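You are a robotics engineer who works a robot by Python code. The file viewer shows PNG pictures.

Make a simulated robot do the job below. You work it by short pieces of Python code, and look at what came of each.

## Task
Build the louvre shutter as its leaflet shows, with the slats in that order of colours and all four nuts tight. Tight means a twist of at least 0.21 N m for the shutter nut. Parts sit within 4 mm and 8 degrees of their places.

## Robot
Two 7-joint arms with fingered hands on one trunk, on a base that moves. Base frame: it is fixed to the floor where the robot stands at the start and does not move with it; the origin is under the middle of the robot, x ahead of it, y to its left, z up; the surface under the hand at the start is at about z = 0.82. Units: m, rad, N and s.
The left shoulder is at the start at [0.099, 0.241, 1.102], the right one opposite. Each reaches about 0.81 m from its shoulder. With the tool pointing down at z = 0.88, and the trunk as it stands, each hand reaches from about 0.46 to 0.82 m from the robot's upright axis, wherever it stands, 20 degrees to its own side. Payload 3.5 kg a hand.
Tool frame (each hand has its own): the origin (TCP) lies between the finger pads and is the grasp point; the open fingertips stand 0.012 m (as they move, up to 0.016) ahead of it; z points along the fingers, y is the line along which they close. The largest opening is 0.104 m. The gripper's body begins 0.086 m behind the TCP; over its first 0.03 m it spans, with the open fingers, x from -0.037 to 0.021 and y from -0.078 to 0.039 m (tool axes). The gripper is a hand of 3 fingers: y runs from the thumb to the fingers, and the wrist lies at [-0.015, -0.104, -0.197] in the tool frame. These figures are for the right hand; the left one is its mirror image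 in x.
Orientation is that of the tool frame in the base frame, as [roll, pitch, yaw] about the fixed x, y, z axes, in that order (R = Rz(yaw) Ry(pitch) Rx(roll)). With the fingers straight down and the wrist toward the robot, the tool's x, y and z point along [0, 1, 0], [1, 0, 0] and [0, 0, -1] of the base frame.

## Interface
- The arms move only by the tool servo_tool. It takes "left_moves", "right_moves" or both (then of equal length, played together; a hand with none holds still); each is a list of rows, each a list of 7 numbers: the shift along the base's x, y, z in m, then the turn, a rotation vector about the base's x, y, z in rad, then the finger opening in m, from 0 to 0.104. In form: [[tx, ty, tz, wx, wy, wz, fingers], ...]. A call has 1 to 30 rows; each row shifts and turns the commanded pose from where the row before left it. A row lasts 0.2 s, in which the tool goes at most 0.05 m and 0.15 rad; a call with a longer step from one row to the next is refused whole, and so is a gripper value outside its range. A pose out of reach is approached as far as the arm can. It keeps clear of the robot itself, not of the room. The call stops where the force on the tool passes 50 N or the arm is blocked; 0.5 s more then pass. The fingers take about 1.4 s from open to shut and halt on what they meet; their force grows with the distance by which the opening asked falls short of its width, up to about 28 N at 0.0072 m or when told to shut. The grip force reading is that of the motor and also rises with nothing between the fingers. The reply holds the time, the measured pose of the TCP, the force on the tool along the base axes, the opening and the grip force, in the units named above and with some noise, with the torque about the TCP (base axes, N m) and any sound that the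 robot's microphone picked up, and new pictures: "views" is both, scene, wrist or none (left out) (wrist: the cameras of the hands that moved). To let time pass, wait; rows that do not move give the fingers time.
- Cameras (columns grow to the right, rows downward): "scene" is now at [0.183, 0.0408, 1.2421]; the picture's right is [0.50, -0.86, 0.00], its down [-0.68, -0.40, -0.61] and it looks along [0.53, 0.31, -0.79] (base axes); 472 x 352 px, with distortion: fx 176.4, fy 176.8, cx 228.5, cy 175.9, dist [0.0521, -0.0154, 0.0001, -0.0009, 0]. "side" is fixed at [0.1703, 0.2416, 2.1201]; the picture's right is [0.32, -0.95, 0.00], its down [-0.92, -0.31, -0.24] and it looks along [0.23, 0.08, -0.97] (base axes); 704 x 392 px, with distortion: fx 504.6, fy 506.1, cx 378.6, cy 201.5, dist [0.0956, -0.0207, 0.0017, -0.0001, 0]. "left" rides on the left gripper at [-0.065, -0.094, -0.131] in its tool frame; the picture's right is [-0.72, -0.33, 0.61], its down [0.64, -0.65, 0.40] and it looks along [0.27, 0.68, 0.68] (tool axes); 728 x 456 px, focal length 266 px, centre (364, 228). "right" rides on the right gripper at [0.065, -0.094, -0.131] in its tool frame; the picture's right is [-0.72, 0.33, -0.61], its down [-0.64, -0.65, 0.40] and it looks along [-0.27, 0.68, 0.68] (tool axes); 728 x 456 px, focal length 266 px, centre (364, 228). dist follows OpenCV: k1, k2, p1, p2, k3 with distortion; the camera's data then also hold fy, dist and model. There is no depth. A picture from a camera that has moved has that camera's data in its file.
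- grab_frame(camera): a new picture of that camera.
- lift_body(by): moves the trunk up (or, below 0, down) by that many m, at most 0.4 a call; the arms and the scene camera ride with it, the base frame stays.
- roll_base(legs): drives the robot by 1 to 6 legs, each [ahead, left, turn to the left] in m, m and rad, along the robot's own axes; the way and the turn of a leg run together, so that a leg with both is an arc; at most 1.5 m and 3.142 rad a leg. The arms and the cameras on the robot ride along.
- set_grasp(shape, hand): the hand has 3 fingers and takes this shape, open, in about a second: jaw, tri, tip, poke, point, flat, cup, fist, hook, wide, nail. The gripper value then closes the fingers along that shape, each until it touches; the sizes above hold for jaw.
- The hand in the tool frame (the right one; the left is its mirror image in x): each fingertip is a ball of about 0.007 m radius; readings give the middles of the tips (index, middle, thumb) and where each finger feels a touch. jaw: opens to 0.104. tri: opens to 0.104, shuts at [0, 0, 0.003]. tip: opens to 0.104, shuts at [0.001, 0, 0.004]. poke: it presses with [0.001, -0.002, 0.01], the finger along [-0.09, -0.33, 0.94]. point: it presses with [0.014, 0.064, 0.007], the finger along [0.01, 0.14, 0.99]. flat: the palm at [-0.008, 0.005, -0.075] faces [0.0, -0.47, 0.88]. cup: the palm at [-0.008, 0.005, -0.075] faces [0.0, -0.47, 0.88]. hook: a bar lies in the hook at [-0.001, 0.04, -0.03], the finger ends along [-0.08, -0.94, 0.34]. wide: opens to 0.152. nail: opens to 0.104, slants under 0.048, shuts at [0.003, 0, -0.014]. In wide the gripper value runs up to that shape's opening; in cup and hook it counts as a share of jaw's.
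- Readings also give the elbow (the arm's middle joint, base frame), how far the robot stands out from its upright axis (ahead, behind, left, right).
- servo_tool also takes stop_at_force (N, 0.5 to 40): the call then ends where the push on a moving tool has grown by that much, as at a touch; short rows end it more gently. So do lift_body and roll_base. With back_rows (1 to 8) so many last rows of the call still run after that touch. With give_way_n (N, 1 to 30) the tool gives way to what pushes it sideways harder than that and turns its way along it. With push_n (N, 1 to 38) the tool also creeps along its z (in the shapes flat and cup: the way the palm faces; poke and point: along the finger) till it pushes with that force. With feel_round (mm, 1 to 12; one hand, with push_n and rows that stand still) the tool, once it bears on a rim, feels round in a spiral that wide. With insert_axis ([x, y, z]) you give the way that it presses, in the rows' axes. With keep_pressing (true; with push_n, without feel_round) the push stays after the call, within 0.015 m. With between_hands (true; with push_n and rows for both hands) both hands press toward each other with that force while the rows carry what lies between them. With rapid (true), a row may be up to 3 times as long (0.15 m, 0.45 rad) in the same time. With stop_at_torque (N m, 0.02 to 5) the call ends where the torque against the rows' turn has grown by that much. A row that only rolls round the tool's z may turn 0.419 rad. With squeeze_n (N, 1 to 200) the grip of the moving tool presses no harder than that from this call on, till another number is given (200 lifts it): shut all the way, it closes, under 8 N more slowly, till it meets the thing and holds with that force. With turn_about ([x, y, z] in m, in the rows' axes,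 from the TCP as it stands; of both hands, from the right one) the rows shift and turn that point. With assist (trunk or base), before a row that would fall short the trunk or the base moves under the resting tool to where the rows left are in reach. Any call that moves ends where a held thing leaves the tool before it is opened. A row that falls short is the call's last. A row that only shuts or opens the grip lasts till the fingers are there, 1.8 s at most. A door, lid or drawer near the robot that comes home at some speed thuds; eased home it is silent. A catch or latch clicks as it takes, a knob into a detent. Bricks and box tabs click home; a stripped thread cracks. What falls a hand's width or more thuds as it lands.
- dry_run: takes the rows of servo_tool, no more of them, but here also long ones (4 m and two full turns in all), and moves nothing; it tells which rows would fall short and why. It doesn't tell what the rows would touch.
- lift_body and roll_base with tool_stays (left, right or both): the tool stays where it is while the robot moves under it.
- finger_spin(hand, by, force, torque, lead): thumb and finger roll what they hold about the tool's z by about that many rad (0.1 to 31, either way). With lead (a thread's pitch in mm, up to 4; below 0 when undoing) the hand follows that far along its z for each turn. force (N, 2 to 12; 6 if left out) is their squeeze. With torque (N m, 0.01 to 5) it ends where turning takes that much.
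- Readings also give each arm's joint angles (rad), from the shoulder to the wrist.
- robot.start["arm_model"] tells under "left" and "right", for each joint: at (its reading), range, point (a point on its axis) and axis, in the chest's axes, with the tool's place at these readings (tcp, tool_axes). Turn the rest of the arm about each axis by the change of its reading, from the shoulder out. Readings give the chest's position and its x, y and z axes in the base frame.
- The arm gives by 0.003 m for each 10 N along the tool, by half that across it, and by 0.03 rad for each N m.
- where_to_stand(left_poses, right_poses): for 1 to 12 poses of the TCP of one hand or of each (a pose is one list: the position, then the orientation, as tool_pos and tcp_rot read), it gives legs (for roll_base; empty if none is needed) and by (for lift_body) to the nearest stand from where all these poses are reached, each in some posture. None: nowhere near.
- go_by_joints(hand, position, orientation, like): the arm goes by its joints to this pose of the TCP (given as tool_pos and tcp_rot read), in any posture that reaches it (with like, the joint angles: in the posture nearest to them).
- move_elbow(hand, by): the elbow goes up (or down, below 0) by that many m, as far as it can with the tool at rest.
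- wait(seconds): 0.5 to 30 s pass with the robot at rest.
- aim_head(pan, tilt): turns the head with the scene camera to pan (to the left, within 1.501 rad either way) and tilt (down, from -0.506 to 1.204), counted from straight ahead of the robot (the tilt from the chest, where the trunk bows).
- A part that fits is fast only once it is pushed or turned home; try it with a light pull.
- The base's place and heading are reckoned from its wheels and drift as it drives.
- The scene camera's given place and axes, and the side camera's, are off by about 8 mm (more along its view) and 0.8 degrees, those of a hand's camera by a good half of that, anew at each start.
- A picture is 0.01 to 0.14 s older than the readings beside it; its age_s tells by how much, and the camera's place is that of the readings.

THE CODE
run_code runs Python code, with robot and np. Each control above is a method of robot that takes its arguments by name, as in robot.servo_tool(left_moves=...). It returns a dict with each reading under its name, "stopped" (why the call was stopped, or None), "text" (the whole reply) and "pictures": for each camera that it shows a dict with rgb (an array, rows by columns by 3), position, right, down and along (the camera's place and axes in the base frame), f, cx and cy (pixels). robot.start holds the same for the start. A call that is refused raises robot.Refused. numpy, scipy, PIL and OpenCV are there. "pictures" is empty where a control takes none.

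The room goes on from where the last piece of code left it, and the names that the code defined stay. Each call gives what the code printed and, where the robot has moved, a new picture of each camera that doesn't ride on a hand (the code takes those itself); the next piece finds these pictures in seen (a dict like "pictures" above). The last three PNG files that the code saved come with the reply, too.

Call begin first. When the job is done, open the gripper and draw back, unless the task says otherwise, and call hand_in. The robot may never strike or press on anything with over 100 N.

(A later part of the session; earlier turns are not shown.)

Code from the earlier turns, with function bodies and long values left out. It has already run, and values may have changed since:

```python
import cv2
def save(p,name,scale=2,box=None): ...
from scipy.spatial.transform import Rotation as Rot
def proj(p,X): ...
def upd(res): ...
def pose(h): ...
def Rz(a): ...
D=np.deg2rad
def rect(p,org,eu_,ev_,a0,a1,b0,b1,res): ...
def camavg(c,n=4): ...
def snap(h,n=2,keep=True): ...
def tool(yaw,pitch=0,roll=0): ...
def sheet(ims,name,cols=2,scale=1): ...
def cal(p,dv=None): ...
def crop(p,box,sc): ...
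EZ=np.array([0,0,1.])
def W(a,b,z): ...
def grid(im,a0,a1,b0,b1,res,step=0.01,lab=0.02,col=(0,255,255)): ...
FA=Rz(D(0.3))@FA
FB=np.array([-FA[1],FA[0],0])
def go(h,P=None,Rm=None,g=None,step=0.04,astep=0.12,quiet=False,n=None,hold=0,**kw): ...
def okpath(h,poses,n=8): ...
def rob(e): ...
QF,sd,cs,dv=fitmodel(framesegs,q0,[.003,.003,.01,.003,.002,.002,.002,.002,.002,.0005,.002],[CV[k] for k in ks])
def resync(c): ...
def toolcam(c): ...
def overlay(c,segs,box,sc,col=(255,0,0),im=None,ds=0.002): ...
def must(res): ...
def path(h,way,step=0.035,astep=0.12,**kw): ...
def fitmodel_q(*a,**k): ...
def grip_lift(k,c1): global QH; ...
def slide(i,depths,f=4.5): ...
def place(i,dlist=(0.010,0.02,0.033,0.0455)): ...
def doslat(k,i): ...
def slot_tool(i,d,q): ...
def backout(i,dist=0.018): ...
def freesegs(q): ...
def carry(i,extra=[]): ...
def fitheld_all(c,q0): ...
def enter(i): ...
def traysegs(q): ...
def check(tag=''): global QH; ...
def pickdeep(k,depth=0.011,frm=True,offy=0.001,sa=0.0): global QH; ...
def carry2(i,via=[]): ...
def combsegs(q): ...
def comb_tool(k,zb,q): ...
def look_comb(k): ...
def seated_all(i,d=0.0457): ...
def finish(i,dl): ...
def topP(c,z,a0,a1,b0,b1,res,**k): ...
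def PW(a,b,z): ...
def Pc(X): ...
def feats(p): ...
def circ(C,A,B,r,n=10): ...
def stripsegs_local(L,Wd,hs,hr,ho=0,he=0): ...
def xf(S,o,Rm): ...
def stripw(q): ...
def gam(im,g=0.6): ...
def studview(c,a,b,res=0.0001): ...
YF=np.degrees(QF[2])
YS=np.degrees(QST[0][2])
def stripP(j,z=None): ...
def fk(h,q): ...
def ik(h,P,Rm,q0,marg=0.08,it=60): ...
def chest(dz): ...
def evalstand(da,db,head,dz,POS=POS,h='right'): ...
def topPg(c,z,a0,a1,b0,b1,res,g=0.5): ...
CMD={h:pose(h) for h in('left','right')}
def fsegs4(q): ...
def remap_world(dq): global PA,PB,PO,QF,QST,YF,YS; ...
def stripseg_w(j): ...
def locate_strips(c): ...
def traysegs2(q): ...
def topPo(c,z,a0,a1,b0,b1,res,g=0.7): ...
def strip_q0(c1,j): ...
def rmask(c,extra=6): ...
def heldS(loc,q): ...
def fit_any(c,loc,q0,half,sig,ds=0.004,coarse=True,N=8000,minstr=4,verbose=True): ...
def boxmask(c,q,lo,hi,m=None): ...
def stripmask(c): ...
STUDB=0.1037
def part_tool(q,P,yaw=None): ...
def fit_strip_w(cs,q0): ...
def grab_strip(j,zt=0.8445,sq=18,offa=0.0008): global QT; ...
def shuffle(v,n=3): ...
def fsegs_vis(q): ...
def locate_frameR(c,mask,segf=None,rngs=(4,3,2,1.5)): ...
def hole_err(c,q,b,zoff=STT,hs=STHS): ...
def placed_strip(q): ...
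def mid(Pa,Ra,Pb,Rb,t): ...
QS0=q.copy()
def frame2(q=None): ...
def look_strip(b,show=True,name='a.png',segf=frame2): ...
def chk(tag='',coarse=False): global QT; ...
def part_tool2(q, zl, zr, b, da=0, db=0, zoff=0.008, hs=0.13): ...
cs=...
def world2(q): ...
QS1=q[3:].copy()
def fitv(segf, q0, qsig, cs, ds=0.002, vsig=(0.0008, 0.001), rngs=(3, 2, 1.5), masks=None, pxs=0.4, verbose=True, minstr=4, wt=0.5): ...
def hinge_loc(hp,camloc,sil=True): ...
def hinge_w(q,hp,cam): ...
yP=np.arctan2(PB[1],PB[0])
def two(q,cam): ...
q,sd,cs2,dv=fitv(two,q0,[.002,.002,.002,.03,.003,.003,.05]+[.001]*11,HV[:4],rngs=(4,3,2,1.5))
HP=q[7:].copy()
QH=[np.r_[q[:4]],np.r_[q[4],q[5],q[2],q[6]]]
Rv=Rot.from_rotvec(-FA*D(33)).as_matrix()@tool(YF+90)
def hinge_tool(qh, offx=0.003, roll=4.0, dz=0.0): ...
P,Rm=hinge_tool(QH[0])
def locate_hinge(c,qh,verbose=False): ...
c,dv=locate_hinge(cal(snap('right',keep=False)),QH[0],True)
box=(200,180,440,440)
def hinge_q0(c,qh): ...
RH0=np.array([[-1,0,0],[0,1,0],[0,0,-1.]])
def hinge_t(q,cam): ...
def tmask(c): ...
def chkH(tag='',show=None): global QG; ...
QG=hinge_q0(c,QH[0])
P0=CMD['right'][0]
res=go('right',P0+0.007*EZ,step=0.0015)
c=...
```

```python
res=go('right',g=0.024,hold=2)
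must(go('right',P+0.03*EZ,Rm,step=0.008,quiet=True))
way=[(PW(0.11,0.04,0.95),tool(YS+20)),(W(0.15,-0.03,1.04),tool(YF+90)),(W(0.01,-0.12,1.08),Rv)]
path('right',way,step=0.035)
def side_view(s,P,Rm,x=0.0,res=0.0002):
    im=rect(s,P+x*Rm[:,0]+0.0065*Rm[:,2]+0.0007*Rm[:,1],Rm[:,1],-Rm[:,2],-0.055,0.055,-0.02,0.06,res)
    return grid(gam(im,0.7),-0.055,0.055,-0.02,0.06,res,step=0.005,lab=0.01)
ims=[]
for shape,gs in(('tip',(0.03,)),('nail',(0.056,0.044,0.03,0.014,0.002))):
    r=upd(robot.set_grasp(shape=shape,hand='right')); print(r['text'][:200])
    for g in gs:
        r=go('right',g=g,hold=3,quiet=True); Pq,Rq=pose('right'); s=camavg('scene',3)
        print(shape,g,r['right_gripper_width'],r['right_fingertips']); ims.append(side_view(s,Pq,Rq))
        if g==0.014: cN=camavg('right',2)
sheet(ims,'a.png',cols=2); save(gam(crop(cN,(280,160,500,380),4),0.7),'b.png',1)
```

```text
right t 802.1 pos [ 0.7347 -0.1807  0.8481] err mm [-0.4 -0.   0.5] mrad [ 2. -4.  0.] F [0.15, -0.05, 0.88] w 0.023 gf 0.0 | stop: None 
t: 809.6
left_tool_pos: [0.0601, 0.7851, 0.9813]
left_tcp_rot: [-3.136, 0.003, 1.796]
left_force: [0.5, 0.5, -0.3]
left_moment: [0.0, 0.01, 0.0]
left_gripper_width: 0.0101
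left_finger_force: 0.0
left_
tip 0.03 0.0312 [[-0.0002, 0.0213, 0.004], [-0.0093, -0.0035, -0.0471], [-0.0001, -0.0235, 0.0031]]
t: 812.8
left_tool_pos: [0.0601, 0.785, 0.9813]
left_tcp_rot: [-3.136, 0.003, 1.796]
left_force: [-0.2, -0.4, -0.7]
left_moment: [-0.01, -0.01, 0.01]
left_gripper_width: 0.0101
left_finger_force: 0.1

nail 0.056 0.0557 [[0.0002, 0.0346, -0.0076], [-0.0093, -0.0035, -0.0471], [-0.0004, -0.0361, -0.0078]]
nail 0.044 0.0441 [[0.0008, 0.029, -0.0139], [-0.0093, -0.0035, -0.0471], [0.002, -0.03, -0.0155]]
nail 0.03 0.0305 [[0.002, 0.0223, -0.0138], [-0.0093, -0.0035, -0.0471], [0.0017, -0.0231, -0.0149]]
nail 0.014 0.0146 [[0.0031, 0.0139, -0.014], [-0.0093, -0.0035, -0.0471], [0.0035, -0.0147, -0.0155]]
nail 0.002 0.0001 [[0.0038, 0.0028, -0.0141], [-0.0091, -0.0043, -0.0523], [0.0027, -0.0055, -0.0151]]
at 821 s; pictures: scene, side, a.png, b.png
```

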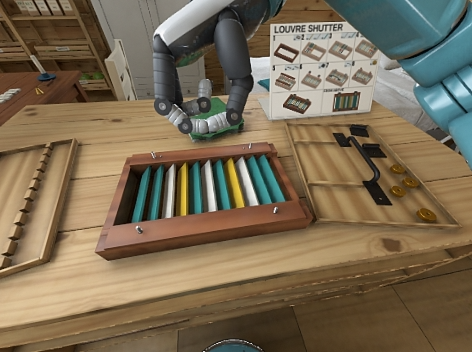

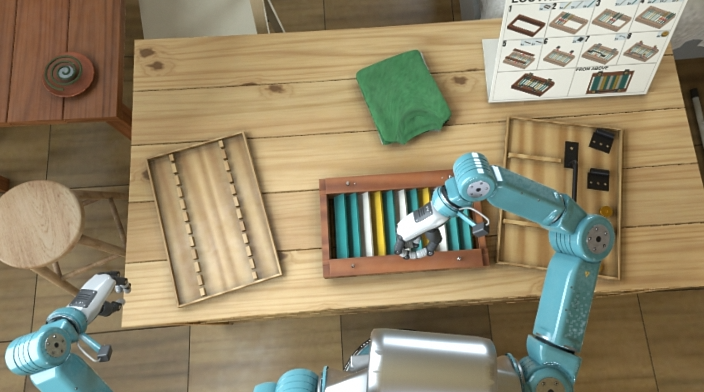

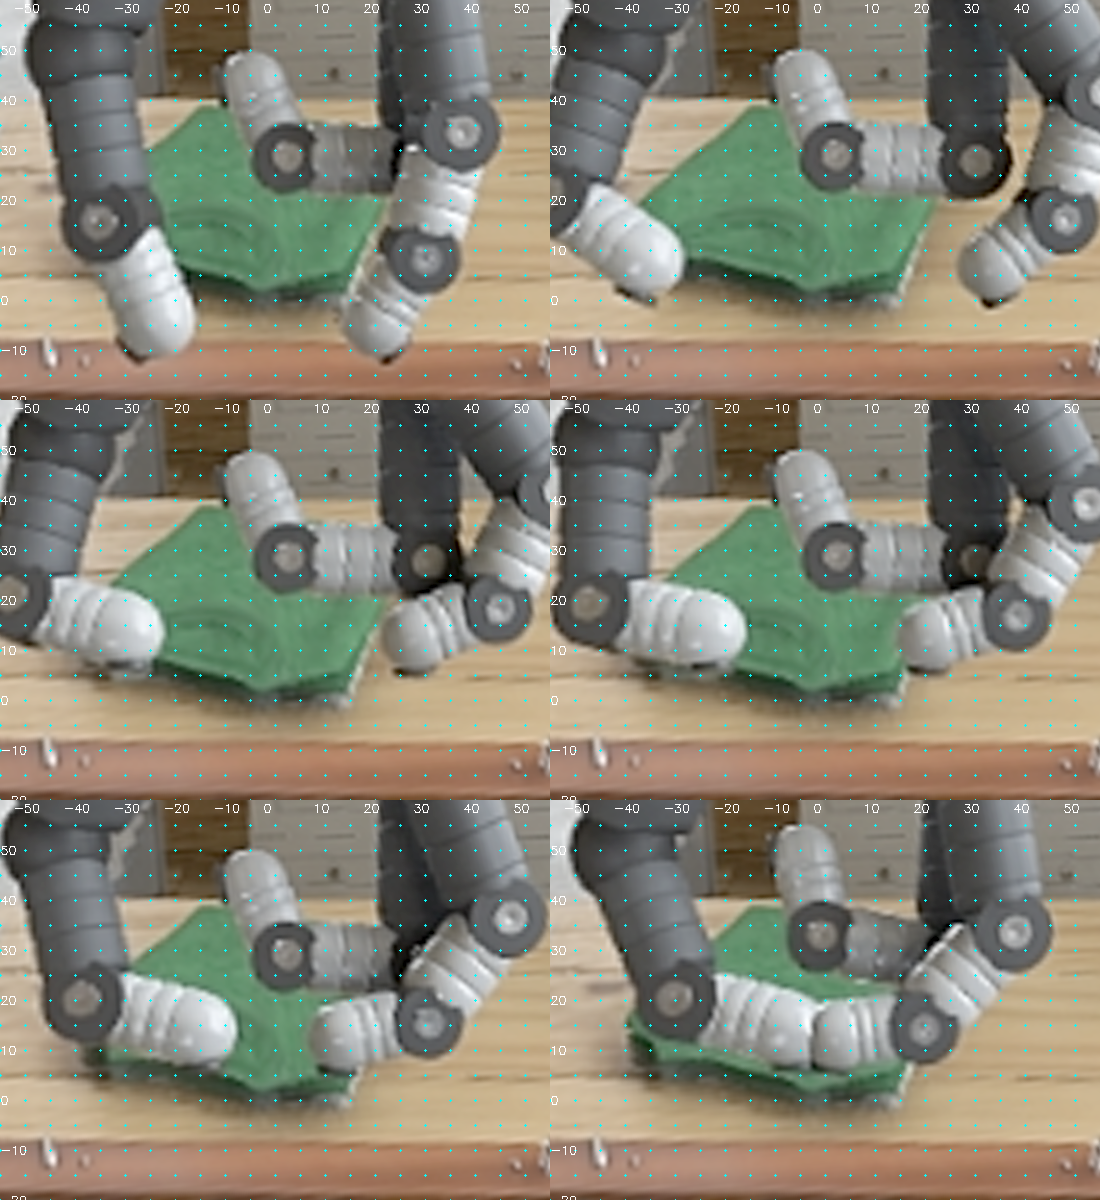

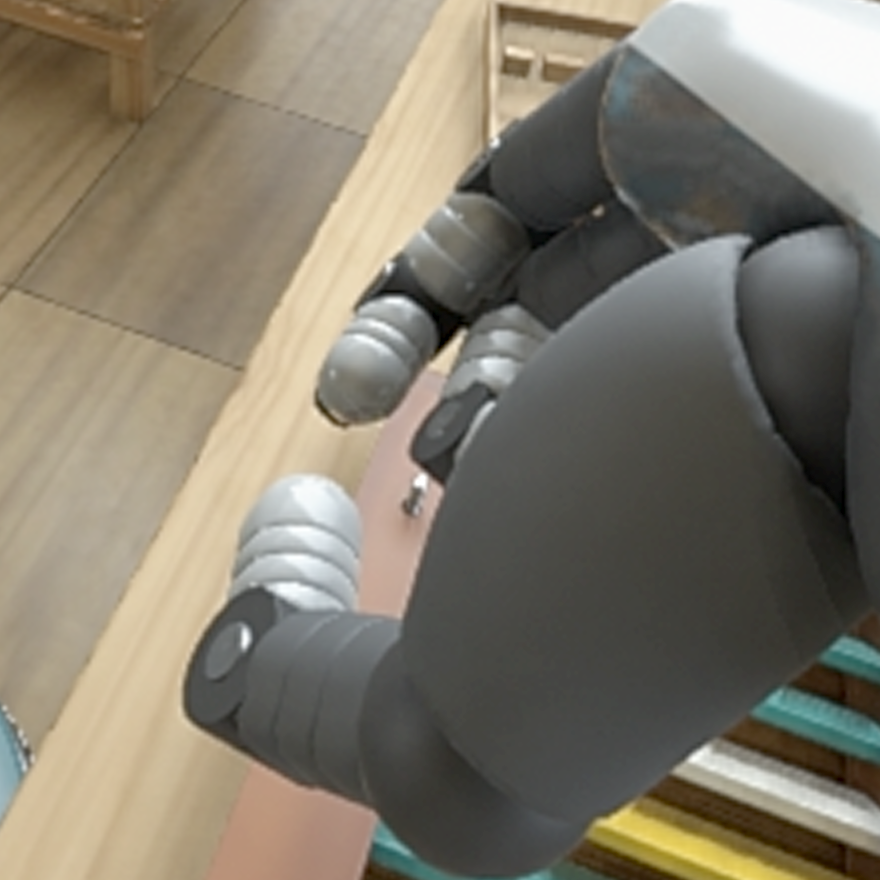

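```python
r=upd(robot.set_grasp(shape='tip',hand='right')); r=go('right',g=0.050,hold=2); print(r['right_fingertips'])
def hinge_tool90(qh,ky=0.0312,dz=0.0,sgn=1):
    Rm=tool(np.degrees(qh[3])+90*sgn); Rh=Rz(qh[3]-np.pi/2); P=np.array(qh[:3])+Rh@np.array([0,ky,0])
    P[2]=qh[2]-0.003+0.0112+dz
    return P,Rm
P,Rm=hinge_tool90(QH[0])
way=[(W(0.15,-0.03,1.04),tool(YF+90)),(PW(0.10,0.05,0.93),Rm),(P+0.04*EZ,Rm)]
path('right',way,step=0.03)
c=cal(snap('right',keep=False))
q,sd,cs,dv=fitv(lambda q,cam:hinge_w(q,HP,cam),QH[0],[.003,.003,1e-5,.05],[c],vsig=(0.0006,0.001),rngs=(6,4,2,1.5),masks=[tmask(c)]); print(Pc(q[:3])*1000,np.degrees(q[3]-yP),dv*1000)
box=(150,150,440,440); save(overlay(cs[0],hinge_w(q,HP,c['position']),box,3,im=gam(crop(c,box,3),0.5),ds=0.001),'a.png',1)
```

```text
right t 823.9 pos [0.3267 0.21   1.0777] err mm [-0.6  1.4 -2.3] mrad [ 5.  0. -3.] F [0.05, 0.02, -0.12] w 0.0506 gf 0.0 | stop: None 
[[-0.0004, 0.0314, 0.004], [-0.0086, -0.0037, -0.0472], [0.001, -0.0328, 0.0031]]
right hand would fall short: row 18, 19, 20, 21, 22, 23, 24, 25, 26, 27 (row 18: the arm is stretched; short by 0.005 m and 0.0 rad; no clear posture reaches the last pose from here; it does with the base 0.071 m ahead and -0.071 to the left; it does with the tool turned by [0.105, -0.506, 0.0] rad about the base axes; with assist the robot looks for a place from which the rows are in reach)
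Traceback (most recent call last):
  File "code126", line 8, in <module>
    path('right',way,step=0.03)
    ~~~~^^^^^^^^^^^^^^^^^^^^^^^
  File "code33", line 14, in path
    if not okpath(h,way,n): raise Halt('reach')
                            ^^^^^^^^^^^^^^^^^^^
Halt: reach
at 824 s; pictures: scene, side
```

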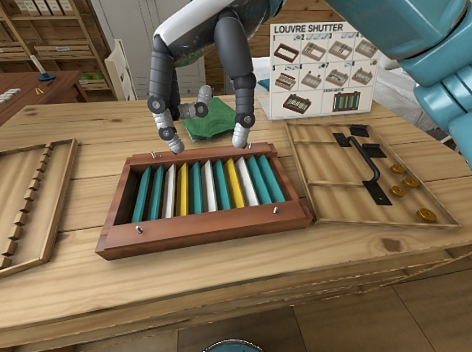

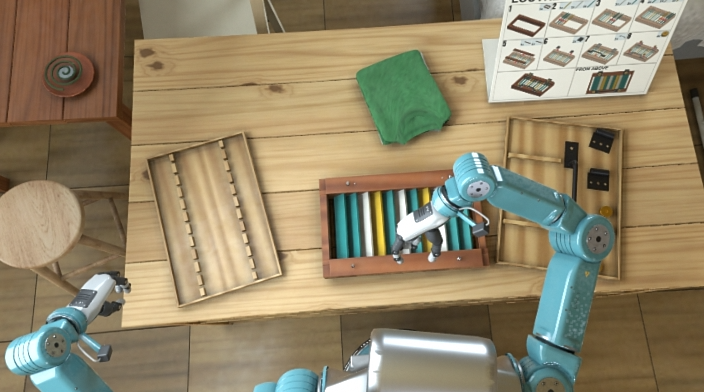

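```python
def hinge_tool90(qh,ky=0.0312,dz=0.0,lean=0,sgn=1):
    Rh=Rz(qh[3]-np.pi/2)
    Rm=Rot.from_rotvec(Rh[:,0]*D(lean)).as_matrix()@tool(np.degrees(qh[3])+90*sgn)
    B=np.array(qh[:3])+Rh@np.array([0,ky,0]); B[2]=qh[2]-0.003+0.0077+dz
    return B-Rm@np.array([0.0003,0,0.0035]),Rm
import io,contextlib
def tryp(h,way):
    f=io.StringIO()
    with contextlib.redirect_stdout(f): ok=okpath(h,way,n=max(1,28//len(way)))
    return ok,f.getvalue()[:130].strip()
for nm,qh in(('near',QH[0]),('far',QH[1]),('L',np.r_[W(-0.13,STUDB,0.878),D(YF)]),('R',np.r_[W(0.13,STUDB,0.878),D(YF)])):
    for lean in(0,15,25,35):
        P,Rm=hinge_tool90(qh,lean=lean)
        print(nm,lean,tryp('right',[(W(0.15,-0.03,1.04),tool(YF+90)),(P+0.06*EZ,Rm),(P,Rm)]))
    P,Rm=hinge_tool90(qh,sgn=-1)
    print(nm,'-90',tryp('right',[(W(0.2,0.03,1.0),tool(YF+30)),(P+0.06*EZ,tool(YF-30)),(P+0.06*EZ,Rm),(P,Rm)]))
print(Rm[:,2], r['right_joints'] if 'right_joints' in r else r.keys())
```

```text
near 0 (False, 'right hand would fall short: row 17, 18 (row 17: the arm is stretched; short by 0.008 m and 0.0 rad; no clear posture reaches the')
near 15 (True, '')
near 25 (True, '')
near 35 (True, '')
near -90 (True, '')
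far 0 (False, 'right hand would fall short: row 16, 17, 18, 19, 20, 21, 22, 23, 24, 25, 26, 27 (row 16: the arm is stretched; short by 0.049 m an')
far 15 (False, 'right hand would fall short: row 17, 18, 19, 20, 21, 22, 23, 24, 25, 26, 27 (row 17: the arm is stretched; short by 0.046 m and 0.')
far 25 (False, 'right hand would fall short: row 18, 19, 20, 21, 22, 23, 24, 25, 26, 27 (row 18: the arm is stretched; short by 0.052 m and 0.07 r')
far 35 (True, '')
far -90 (False, 'right hand would fall short: row 18, 19, 20, 21, 22, 23, 24, 25, 26, 27, 28 (row 18: the arm is stretched; short by 0.002 m and 0.')
L 0 (False, 'right hand would fall short: row 18 (row 18: the arm is stretched; short by 0.02 m and 0.0 rad; the last pose is in reach with the')
L 15 (True, '')
L 25 (True, '')
L 35 (True, '')
L -90 (False, 'right hand would fall short: row 14, 15, 16, 17, 18, 19, 20, 21, 22, 23, 24, 25, 26, 27, 28 (row 14: joint 2 at its end (1 is at t')
R 0 (True, '')
R 15 (True, '')
R 25 (True, '')
R 35 (True, '')
R -90 (True, '')
[ 0.  0. -1.] dict_keys(['stopped', 'text', 't', 'left_tool_pos', 'left_tcp_rot', 'left_force', 'left_mean force', 'left_moment', 'left_gripper_width', 'left_finger_force', 'left_shape', 'left_fingertips', 'left_joint angles', 'left_elbow', 'right_tool_pos', 'right_tcp_rot', 'right_force', 'right_mean force', 'right_moment', 'right_gripper_width', 'right_finger_force', 'right_shape', 'right_fingertips', 'right_joint angles', 'right_elbow', "right joints allow a turn about the tool's z of", 'trunk travel left (down, up)', 'robot x, y, heading', 'stands out', 'chest position', 'chest axes', 'head pan, tilt', 'pictures'])
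at 824 s; pictures: scene, side
```

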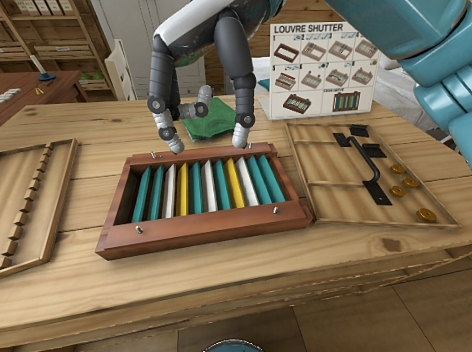

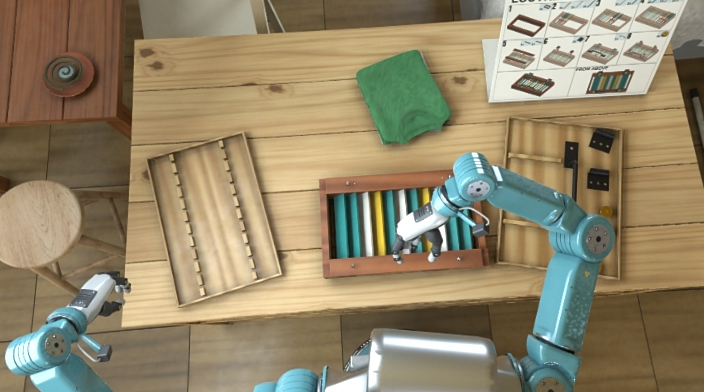

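```python
P,Rm=hinge_tool90(QH[0],lean=18)
way=[(W(0.15,-0.03,1.04),tool(YF+90)),(PW(0.10,0.05,0.92),Rm),(P+0.035*EZ,Rm)]
path('right',way,step=0.03)
c=cal(snap('right',keep=False))
def refit_hinge(c,j,show='a.png'):
    q,sd,cs,dv=fitv(lambda q,cam:hinge_w(q,HP,cam),QH[j],[.003,.003,1e-5,.05],[c],vsig=(0.0006,0.001),rngs=(6,4,2,1.5),masks=[tmask(c)]); print(Pc(q[:3])*1000,np.degrees(q[3]-yP),dv*1000)
    box=(150,150,440,440); save(overlay(cs[0],hinge_w(q,HP,c['position']),box,3,im=gam(crop(c,box,3),0.5),ds=0.001),show,1)
    return q,cs[0]
q,c2=refit_hinge(c,0)
```

```text
n [145] med [0.12]
[130.3962  46.2697 831.0125] -0.15757242890787138 [[ 0.1249  0.065   1.2785  0.065  -0.1141 -0.0013]]
at 830 s; pictures: scene, side, a.png
```

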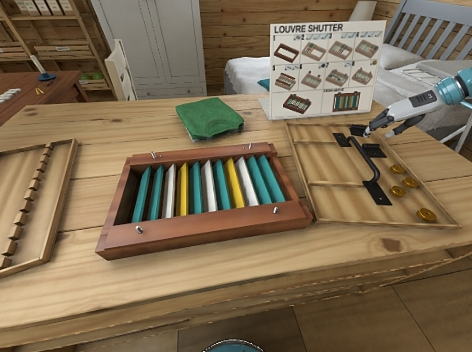

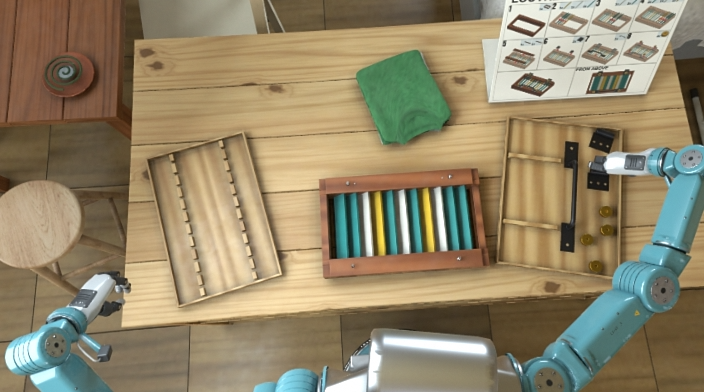

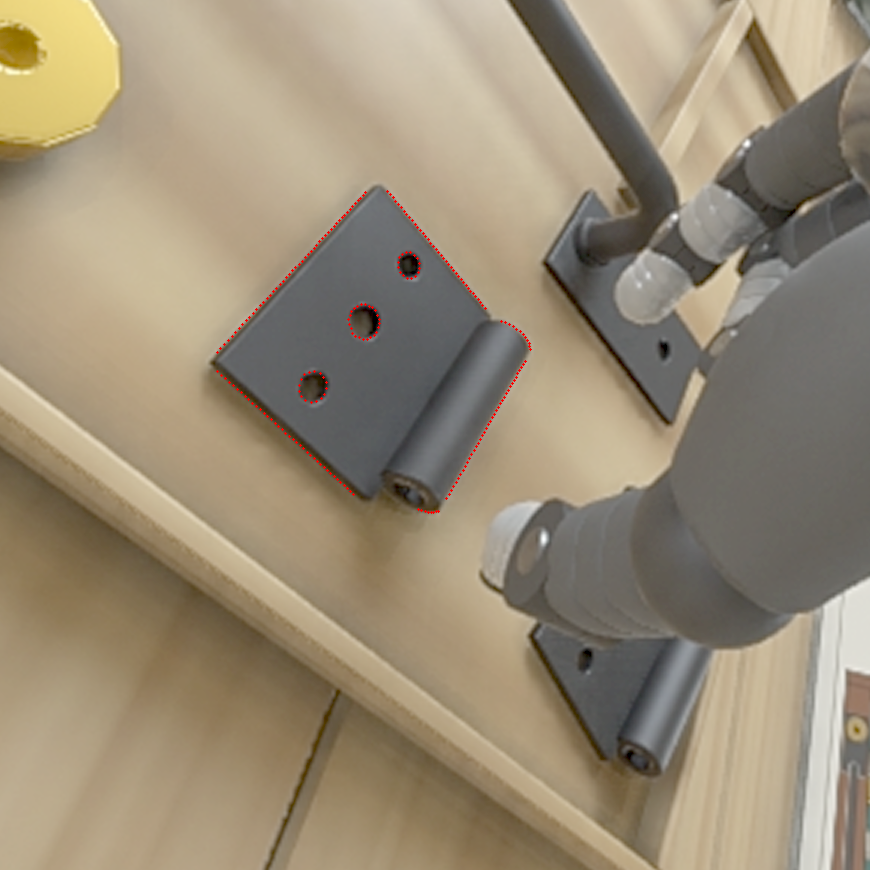

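```python
QH[0]=q; resync(c2)
P,Rm=hinge_tool90(QH[0],lean=18)
res=go('right',P+0.012*EZ,Rm,step=0.004,stop_at_force=2)
def locate_hinge(c,qh,verbose=False):
    q,sd,cs,dv=fitv(lambda q,cam:hinge_w(qh,HP,cam),[0],[1],[c],vsig=(0.0012,0.0012),rngs=(4,3,2,1.5),verbose=verbose,masks=[tmask(c)]); return cs[0],dv[0]
c,dv=locate_hinge(cal(snap('right',keep=False)),QH[0],True); print(dv*1000,resync(c))
res=go('right',P+0.0005*EZ,Rm,step=0.0015,stop_at_force=2)
c,dv=locate_hinge(cal(snap('right',keep=False)),QH[0],True); print(dv*1000,resync(c),(Pc(c['tcp'])-Pc(P))*1000,c['state']['right_mean force'],c['state'].get('right_touch'))
box=(200,180,440,420); save(overlay(c,hinge_w(QH[0],HP,c['position']),box,4,im=gam(crop(c,box,4),0.5),ds=0.001),'a.png',1)
```

```text
right t 832.3 pos [ 0.7312 -0.1793  0.8505] err mm [-0.5  0.1 -0.6] mrad [ 3.  4. -2.] F [0.0, -0.8, -0.2] w 0.0506 gf 0.1 | stop: None 
n [136] med [0.19]
[-0.7708 -0.517   0.7447 -0.1419 -0.3171 -0.0679] (array([-1.7, -0.6,  0. ]), array([ 2.6,  1.5, -0.4]))
right t 834.8 pos [ 0.7337 -0.1785  0.8385] err mm [ 2.   0.9 -1.1] mrad [-3. -6. -2.] F [0.3, -0.7, 1.0] w 0.0505 gf 0.0 | stop: None 
n [129] med [0.18]
[-0.2886 -1.002   1.3158 -0.1801 -0.36   -0.0426] (array([ 0.7, -0.1, -0.1]), array([-1.6, -3.7, -0.3])) [0.2545 0.64   0.4307] [0.12, 0.02, 0.22] None
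at 835 s; pictures: scene, side, a.png
```

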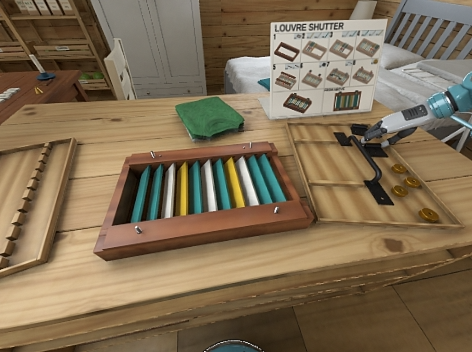

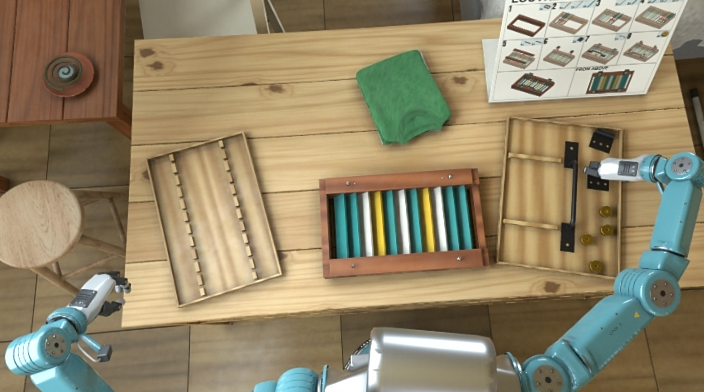

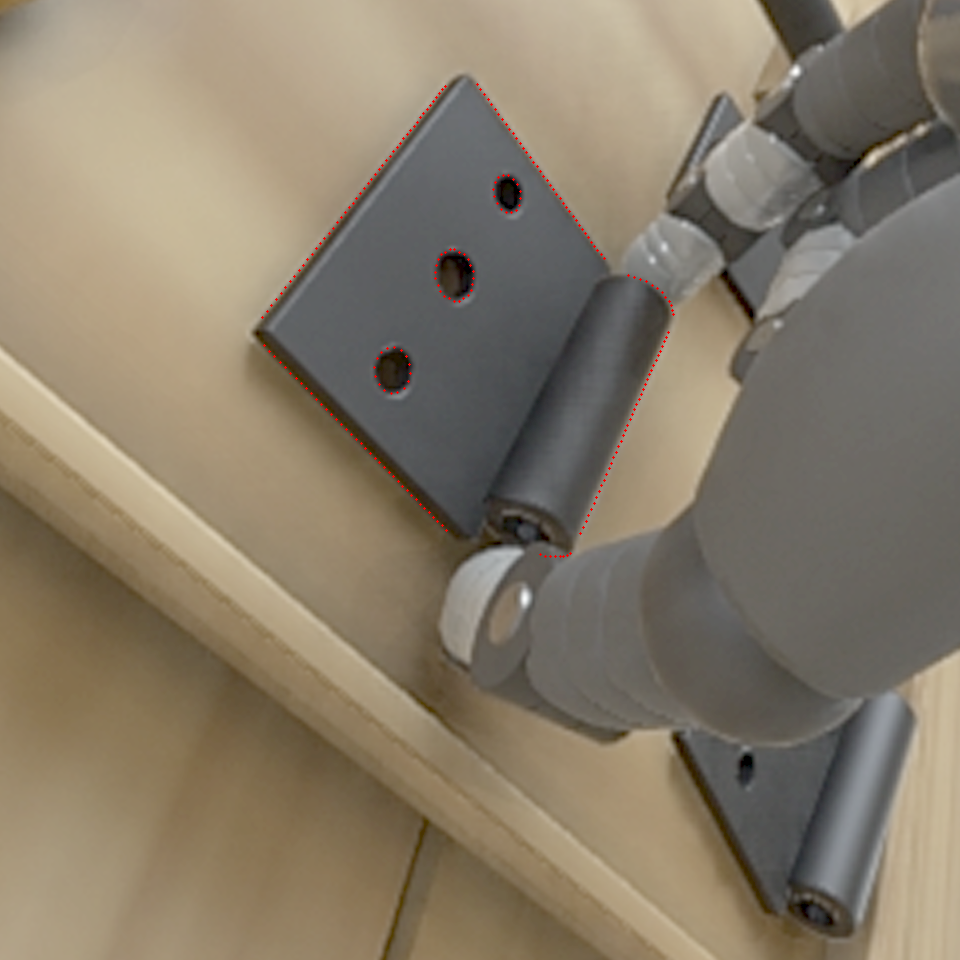

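```python
def tmask(c):
    m=np.full((456,728),255,np.uint8)
    tips=np.array(c['state']['right_fingertips']); ct=toolcam(c); uv=proj(ct,tips)
    cv2.fillPoly(m,[np.array([(385,195),(425,160),(455,148),(728,195),(728,456),(630,456),(495,318),(410,370),(385,368),(360,350),(364,305),(376,265)],np.int32)],0)
    for k_,(u,v) in enumerate(uv):
        if k_<2: cv2.line(m,(int(u),int(v)),(420,205),0,26)
        else: cv2.line(m,(int(u),int(v)),(385,335),0,32)
    return m
RH0=c['R'].T@Rz(QH[0][3]-np.pi/2)
QG=hinge_q0(c,QH[0]); print(QG*1000)
res=must(go('right',g=0.0,hold=4,squeeze_n=200)); print(res['right_fingertips'])
c=chkH('grip','b.png')
if c['state']['right_finger_force']>12:
    P0=CMD['right'][0]
    res=go('right',P0+0.007*EZ,step=0.0015)
    for i in range(4): c=chkH('up','a.png')
```

```text
[32.1626  0.2628 -1.5679  0.      0.      0.    ]
right t 837.4 pos [ 0.7338 -0.178   0.839 ] err mm [ 1.5  1.5 -0.6] mrad [ 2. -0.  1.] F [0.26, -0.01, 0.22] w 0.0352 gf 25.7 | stop: None 
[[0.0016, 0.0243, 0.0039], [-0.0082, -0.0015, -0.0579], [-0.0002, -0.0249, 0.0037]]
grip 838.0 [ 29.8   3.   -0.6  40.7 -57.7  29. ] sd [ 0.1  0.4  0.6  7.3 10.   5. ] 0.0331 27.6 [0.3, -0.41, 0.2] [[-0.0007, 0.022, 0.0016], None, [0.0006, -0.0214, 0.0015]]
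right t 839.3 pos [ 0.734  -0.1786  0.846 ] err mm [ 1.7  0.9 -0.6] mrad [ 1. -0.  1.] F [0.4, -0.3, -1.7] w 0.033 gf 28.2 | stop: None 
up 839.8 [ 29.7   3.1   0.3  35.2 -57.7  15.3] sd [ 0.2  0.4  0.7  8.1 10.5  5.8] 0.0332 27.6 [-0.07, -0.38, -1.35] [[-0.001, 0.023, 0.0017], None, [0.0007, -0.0216, 0.001]]
up 840.3 [ 29.2   3.1   0.5  40.1 -60.8  -0.5] sd [ 0.2  0.4  0.7  7.9 10.2  5.7] 0.0328 28.0 [-0.08, -0.04, -1.33] [[-0.0006, 0.0231, 0.0028], None, [-0.0018, -0.0221, 0.0005]]
up 840.8 [ 29.2   3.2   0.6  39.3 -60.8  -1.2] sd [ 0.2  0.4  0.7  8.  10.3  5.7] 0.0328 27.9 [-0.1, 0.02, -1.0] [[-0.0008, 0.0224, 0.0026], None, [-0.0006, -0.0219, 0.0004]]
up 841.4 [ 29.2   3.1   0.6  38.6 -61.4  -3.5] sd [ 0.2  0.4  0.7  8.1 10.4  5.9] 0.0328 28.0 [-0.04, 0.0, -0.93] [[-0.0011, 0.023, 0.0018], None, [-0.0012, -0.0221, 0.0006]]
at 841 s; pictures: scene, side, b.png, a.png
```

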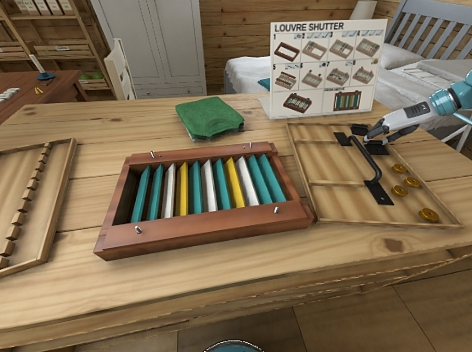

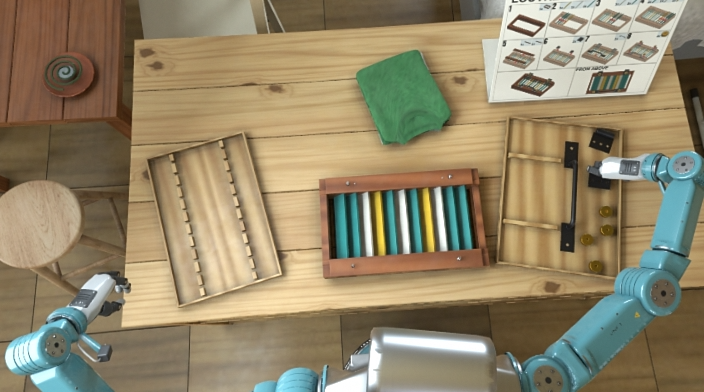

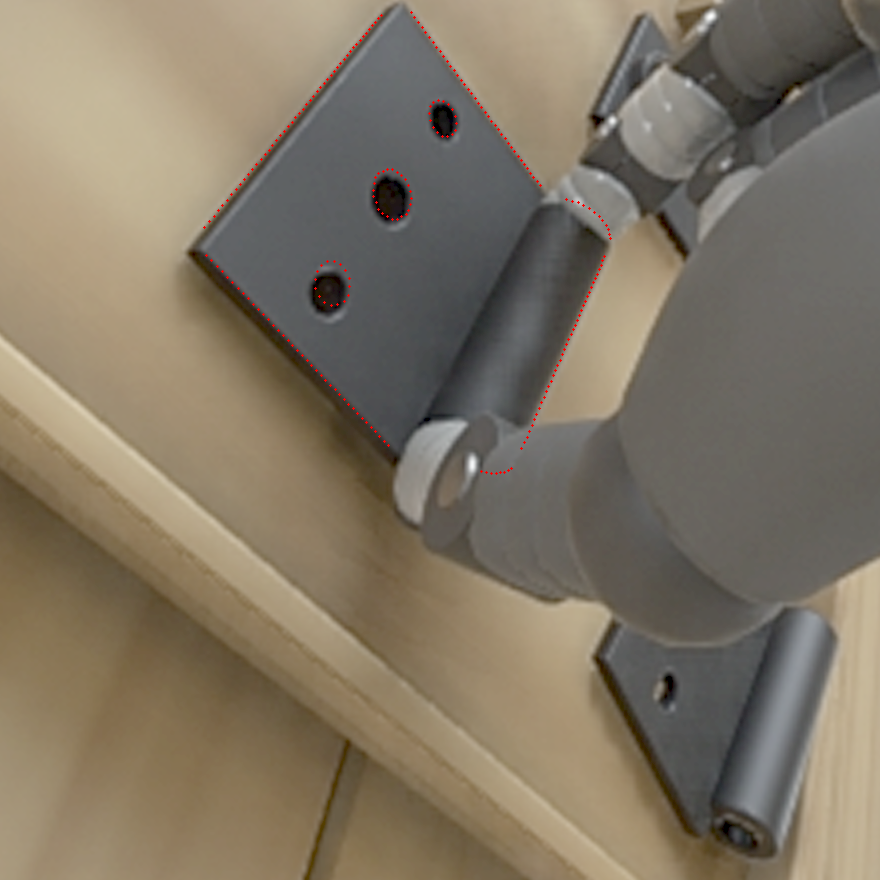

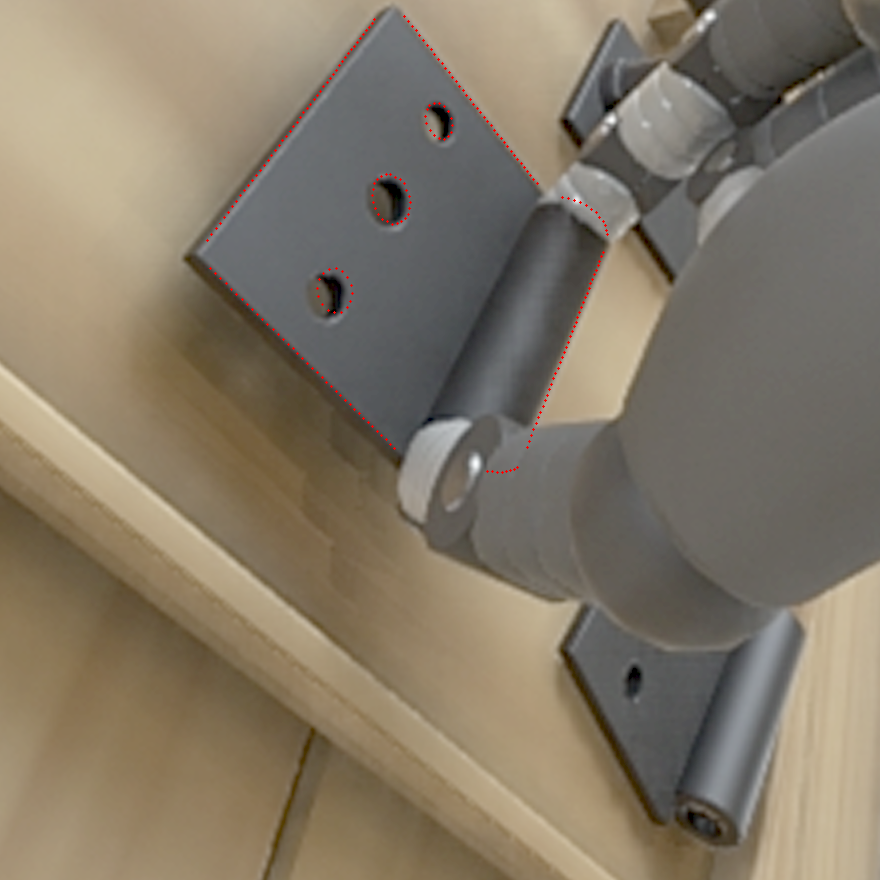

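```python
def hinge_loc2(camloc):
    hw,y0,y1,r0,r1,hs,ky,kz,kr,kl,th=HP
    V=lambda *a:np.array(a,float); X=V(1,0,0);Y=V(0,1,0)
    S=hinge_loc(HP,camloc)[:3+24+1]
    return S
def hinge_t(q,cam):
    o=np.array(q[:3]); Rm=Rot.from_rotvec(q[3:6]).as_matrix()@RH0
    return xf(hinge_loc2(Rm.T@(cam-o)),o,Rm)
c=cal(snap('right',n=4,keep=False)); ct=toolcam(c)
ims=[]
for q0 in(np.array([32.1,0.3,-1.0,0,0,0])*1e-3,):
    q,sd,_,_=fitv(hinge_t,q0,[.001,.001,.001,.04,.04,.03],[ct],vsig=(1e-6,1e-6),rngs=(3,2,1.5),masks=[tmask(c)]); print(q*1000,sd*1000)
box=(255,190,385,330)
ims=[gam(crop(c,box,5.5),0.5),overlay(ct,hinge_t(q,ct['position']),box,5.5,im=gam(crop(c,box,5.5),0.5),ds=0.001)]
sheet(ims,'a.png')
```

```text
n [119] med [0.12]
[ 30.2589   0.3251  -1.7135  13.4313 -54.4431   3.6302] [0.1145 0.2876 0.4593 6.7082 8.4661 4.2793]
at 842 s; pictures: scene, side, a.png
```

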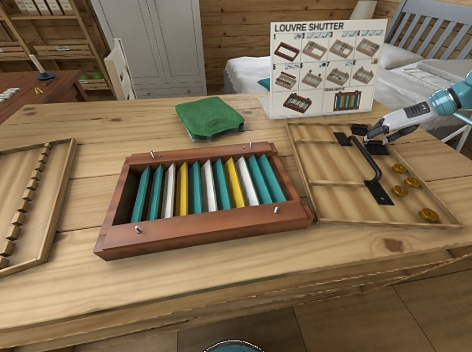

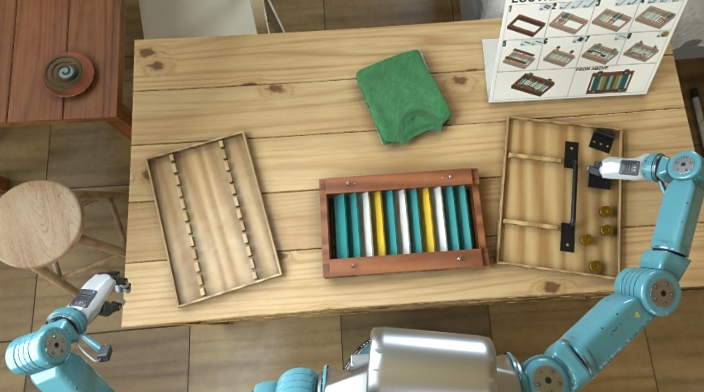

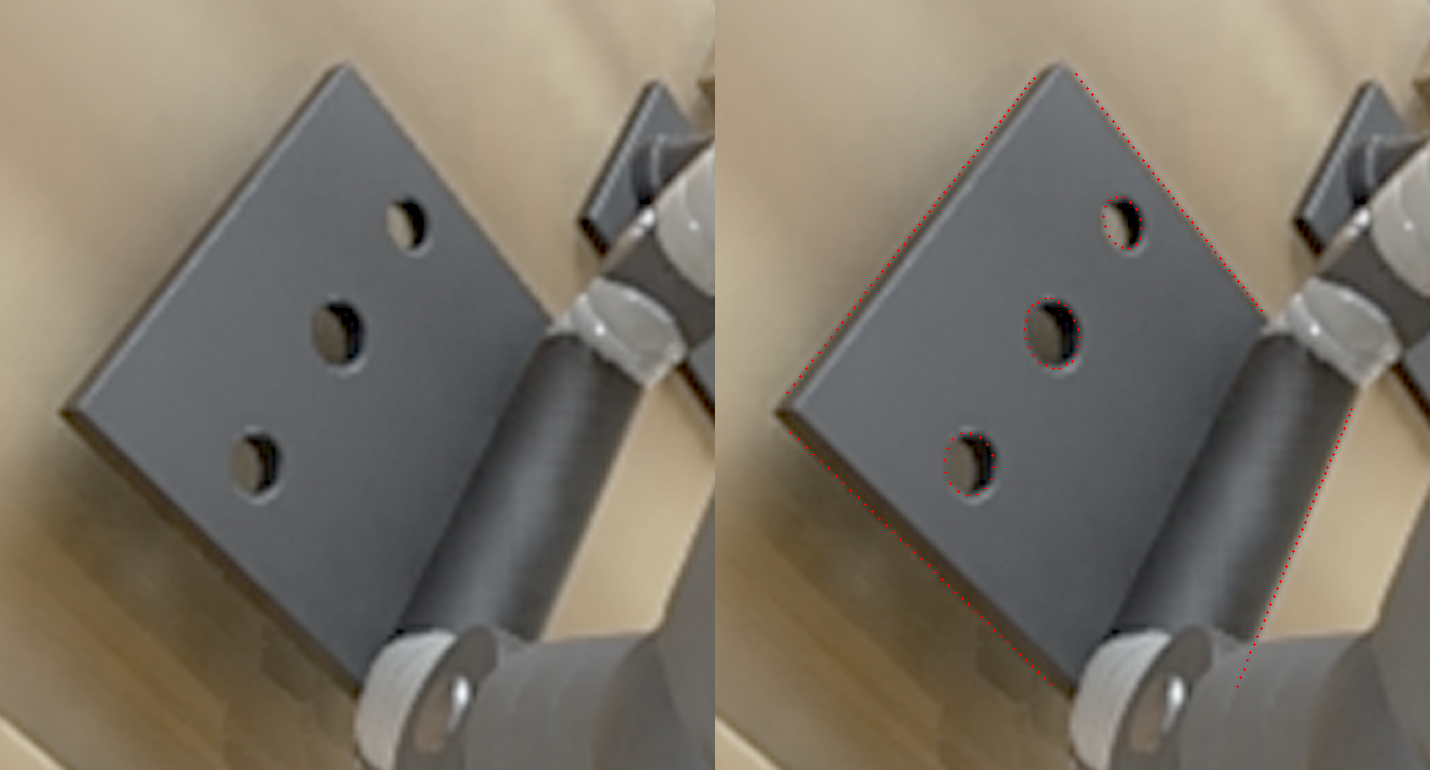

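```python
QG=q.copy()
def chkH(tag='',show=None):
    global QG
    c=cal(snap('right',n=2,keep=False)); ct=toolcam(c)
    QG,sd,_,_=fitv(hinge_t,QG,[.001,.001,.001,.04,.04,.03],[ct],vsig=(1e-6,1e-6),rngs=(3,2,1.5),masks=[tmask(c)],verbose=False)
    s=c['state']; print(tag,s['t'],(QG*1000).round(1),s['right_gripper_width'],s['right_finger_force'],s['right_mean force'],s.get('right_touch'))
    if show:
        box=(220,170,420,370); save(overlay(ct,hinge_t(QG,ct['position']),box,4,im=gam(crop(c,box,4),0.5),ds=0.001),show,1)
    return c
def hinge_place(q,a,zb,da=0,db=0,dyaw=0):
    # tool pose with the centre hole over the stud, plate bottom at zb
    Rh=Rot.from_rotvec(q[3:6]).as_matrix()@RH0; Rw=Rz(D(YF)-np.pi/2+dyaw); Rm=Rw@Rh.T
    return W(a+da,STUDB+db,zb+HP[10])-Rm@np.array(q[:3]),Rm
PL,RL=hinge_place(QG,-0.13,0.912)
P1=CMD['right'][0]*[1,1,0]+0.905*EZ; R1=CMD['right'][1]
PM=W(0.2,0.12,0.925)
way=[(P1,R1),(PM,RL),(PL,RL),(PL-0.037*EZ,RL)]
print(tryp('right',way), np.degrees(np.arccos(-RL[2,2])))
```

```text
(True, '') 15.083498912510072
at 842 s; pictures: scene, side
```

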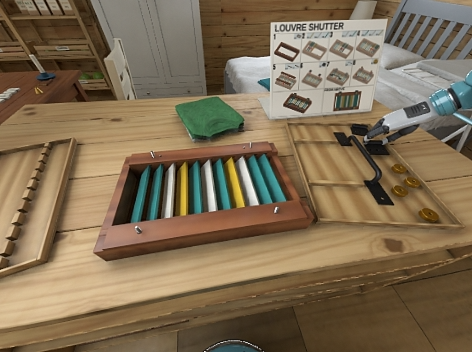

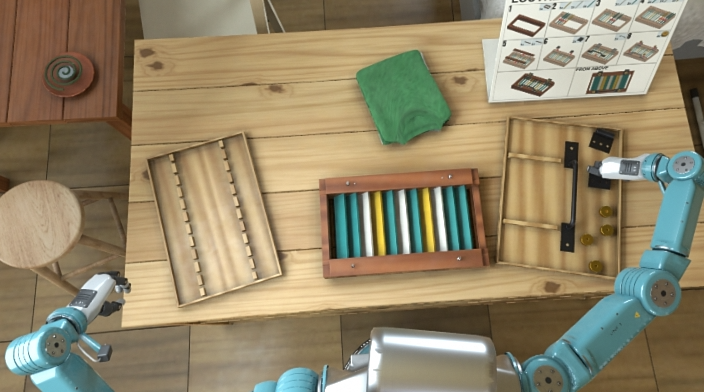

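```python
must(go('right',CMD['right'][0]+0.02*EZ,step=0.004,quiet=True)); c=chkH('20')
must(go('right',P1,R1,step=0.006,quiet=True)); c=chkH('up')
must(go('right',PM,RL,step=0.008,astep=0.035,quiet=True)); c=chkH('mid')
PL,RL=hinge_place(QG,-0.13,0.912)
must(go('right',PL,RL,step=0.008,astep=0.035)); c=chkH('over')
def pinsegs(a): return circ(W(a*(1-0.018/0.13),QS0[1],0.877),FA,FB,0.0022,8)
def studsegs(a,b,cam,z0=0.877,z1=0.8918):
    C=W(a,b,0); d=(cam-C)*[1,1,0]; L=np.linalg.norm(d); d/=L; n=np.array([-d[1],d[0],0]); k=0.003/L; S=[]
    for e in(-1,1):
        p=C+0.003*(k*d+e*np.sqrt(1-k*k)*n); S.append((p+z0*EZ,p+z1*EZ))
    return S+circ(W(a,b,0.893),FA,FB,0.00215,6)
def far_model(cam,a):
    La,Lb=QF[4],QF[5]; z=QF[3]
    S=[(W(-La,-Lb+.003,z),W(-La,Lb-.003,z))]
    S+=placed_strip(QS0)[:2]+[(W(-.183,QS0[1]+.021,.875),W(.183,QS0[1]+.021,.875))]
    S+=placed_strip(QS1)[1:2]+[(W(-.183,QS1[1]+.021,.875),W(.183,QS1[1]+.021,.875))]
    return S+studsegs(a,STUDB,cam)
box=(0,0,728,456); im=overlay(c,far_model(c['position'],-0.13)+pinsegs(-0.13),box,2,im=gam(crop(c,box,2),0.6),col=(0,255,0),ds=0.003)
save(im,'a.png',1)
```

```text
20 843.8 [ 30.2   0.2  -1.5   8.9 -60.5  -5.9] 0.0328 28.8 [0.09, -0.08, -1.0] [[-0.0009, 0.0236, 0.0015], None, [-0.001, -0.0226, 0.0015]]
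up 846.2 [ 30.4  -0.1  -1.5   0.9 -55.7   0.1] 0.0322 28.2 [-0.05, 0.36, -0.81] [[0.0003, 0.0227, 0.0022], None, [-0.0008, -0.0227, 0.0012]]
mid 855.6 [  31.3    0.1    0.2   26.5 -111.2   23.4] 0.0321 28.7 [-0.01, -0.06, -0.92] [[-0.0007, 0.0219, 0.0022], None, [0.0001, -0.0219, 0.0007]]
right t 864.8 pos [0.5062 0.4404 0.9212] err mm [-0.1  2.9 -0.5] mrad [-1. -3. -0.] F [-0.3, -0.2, -0.2] w 0.032 gf 27.5 | stop: None 
over 865.3 [  30.7   -0.7    1.    25.1 -138.7   -2.3] 0.032 27.6 [0.09, 0.03, -1.15] [[0.001, 0.0223, 0.0032], None, [-0.0003, -0.0215, 0.0014]]
at 865 s; pictures: scene, side, a.png
```

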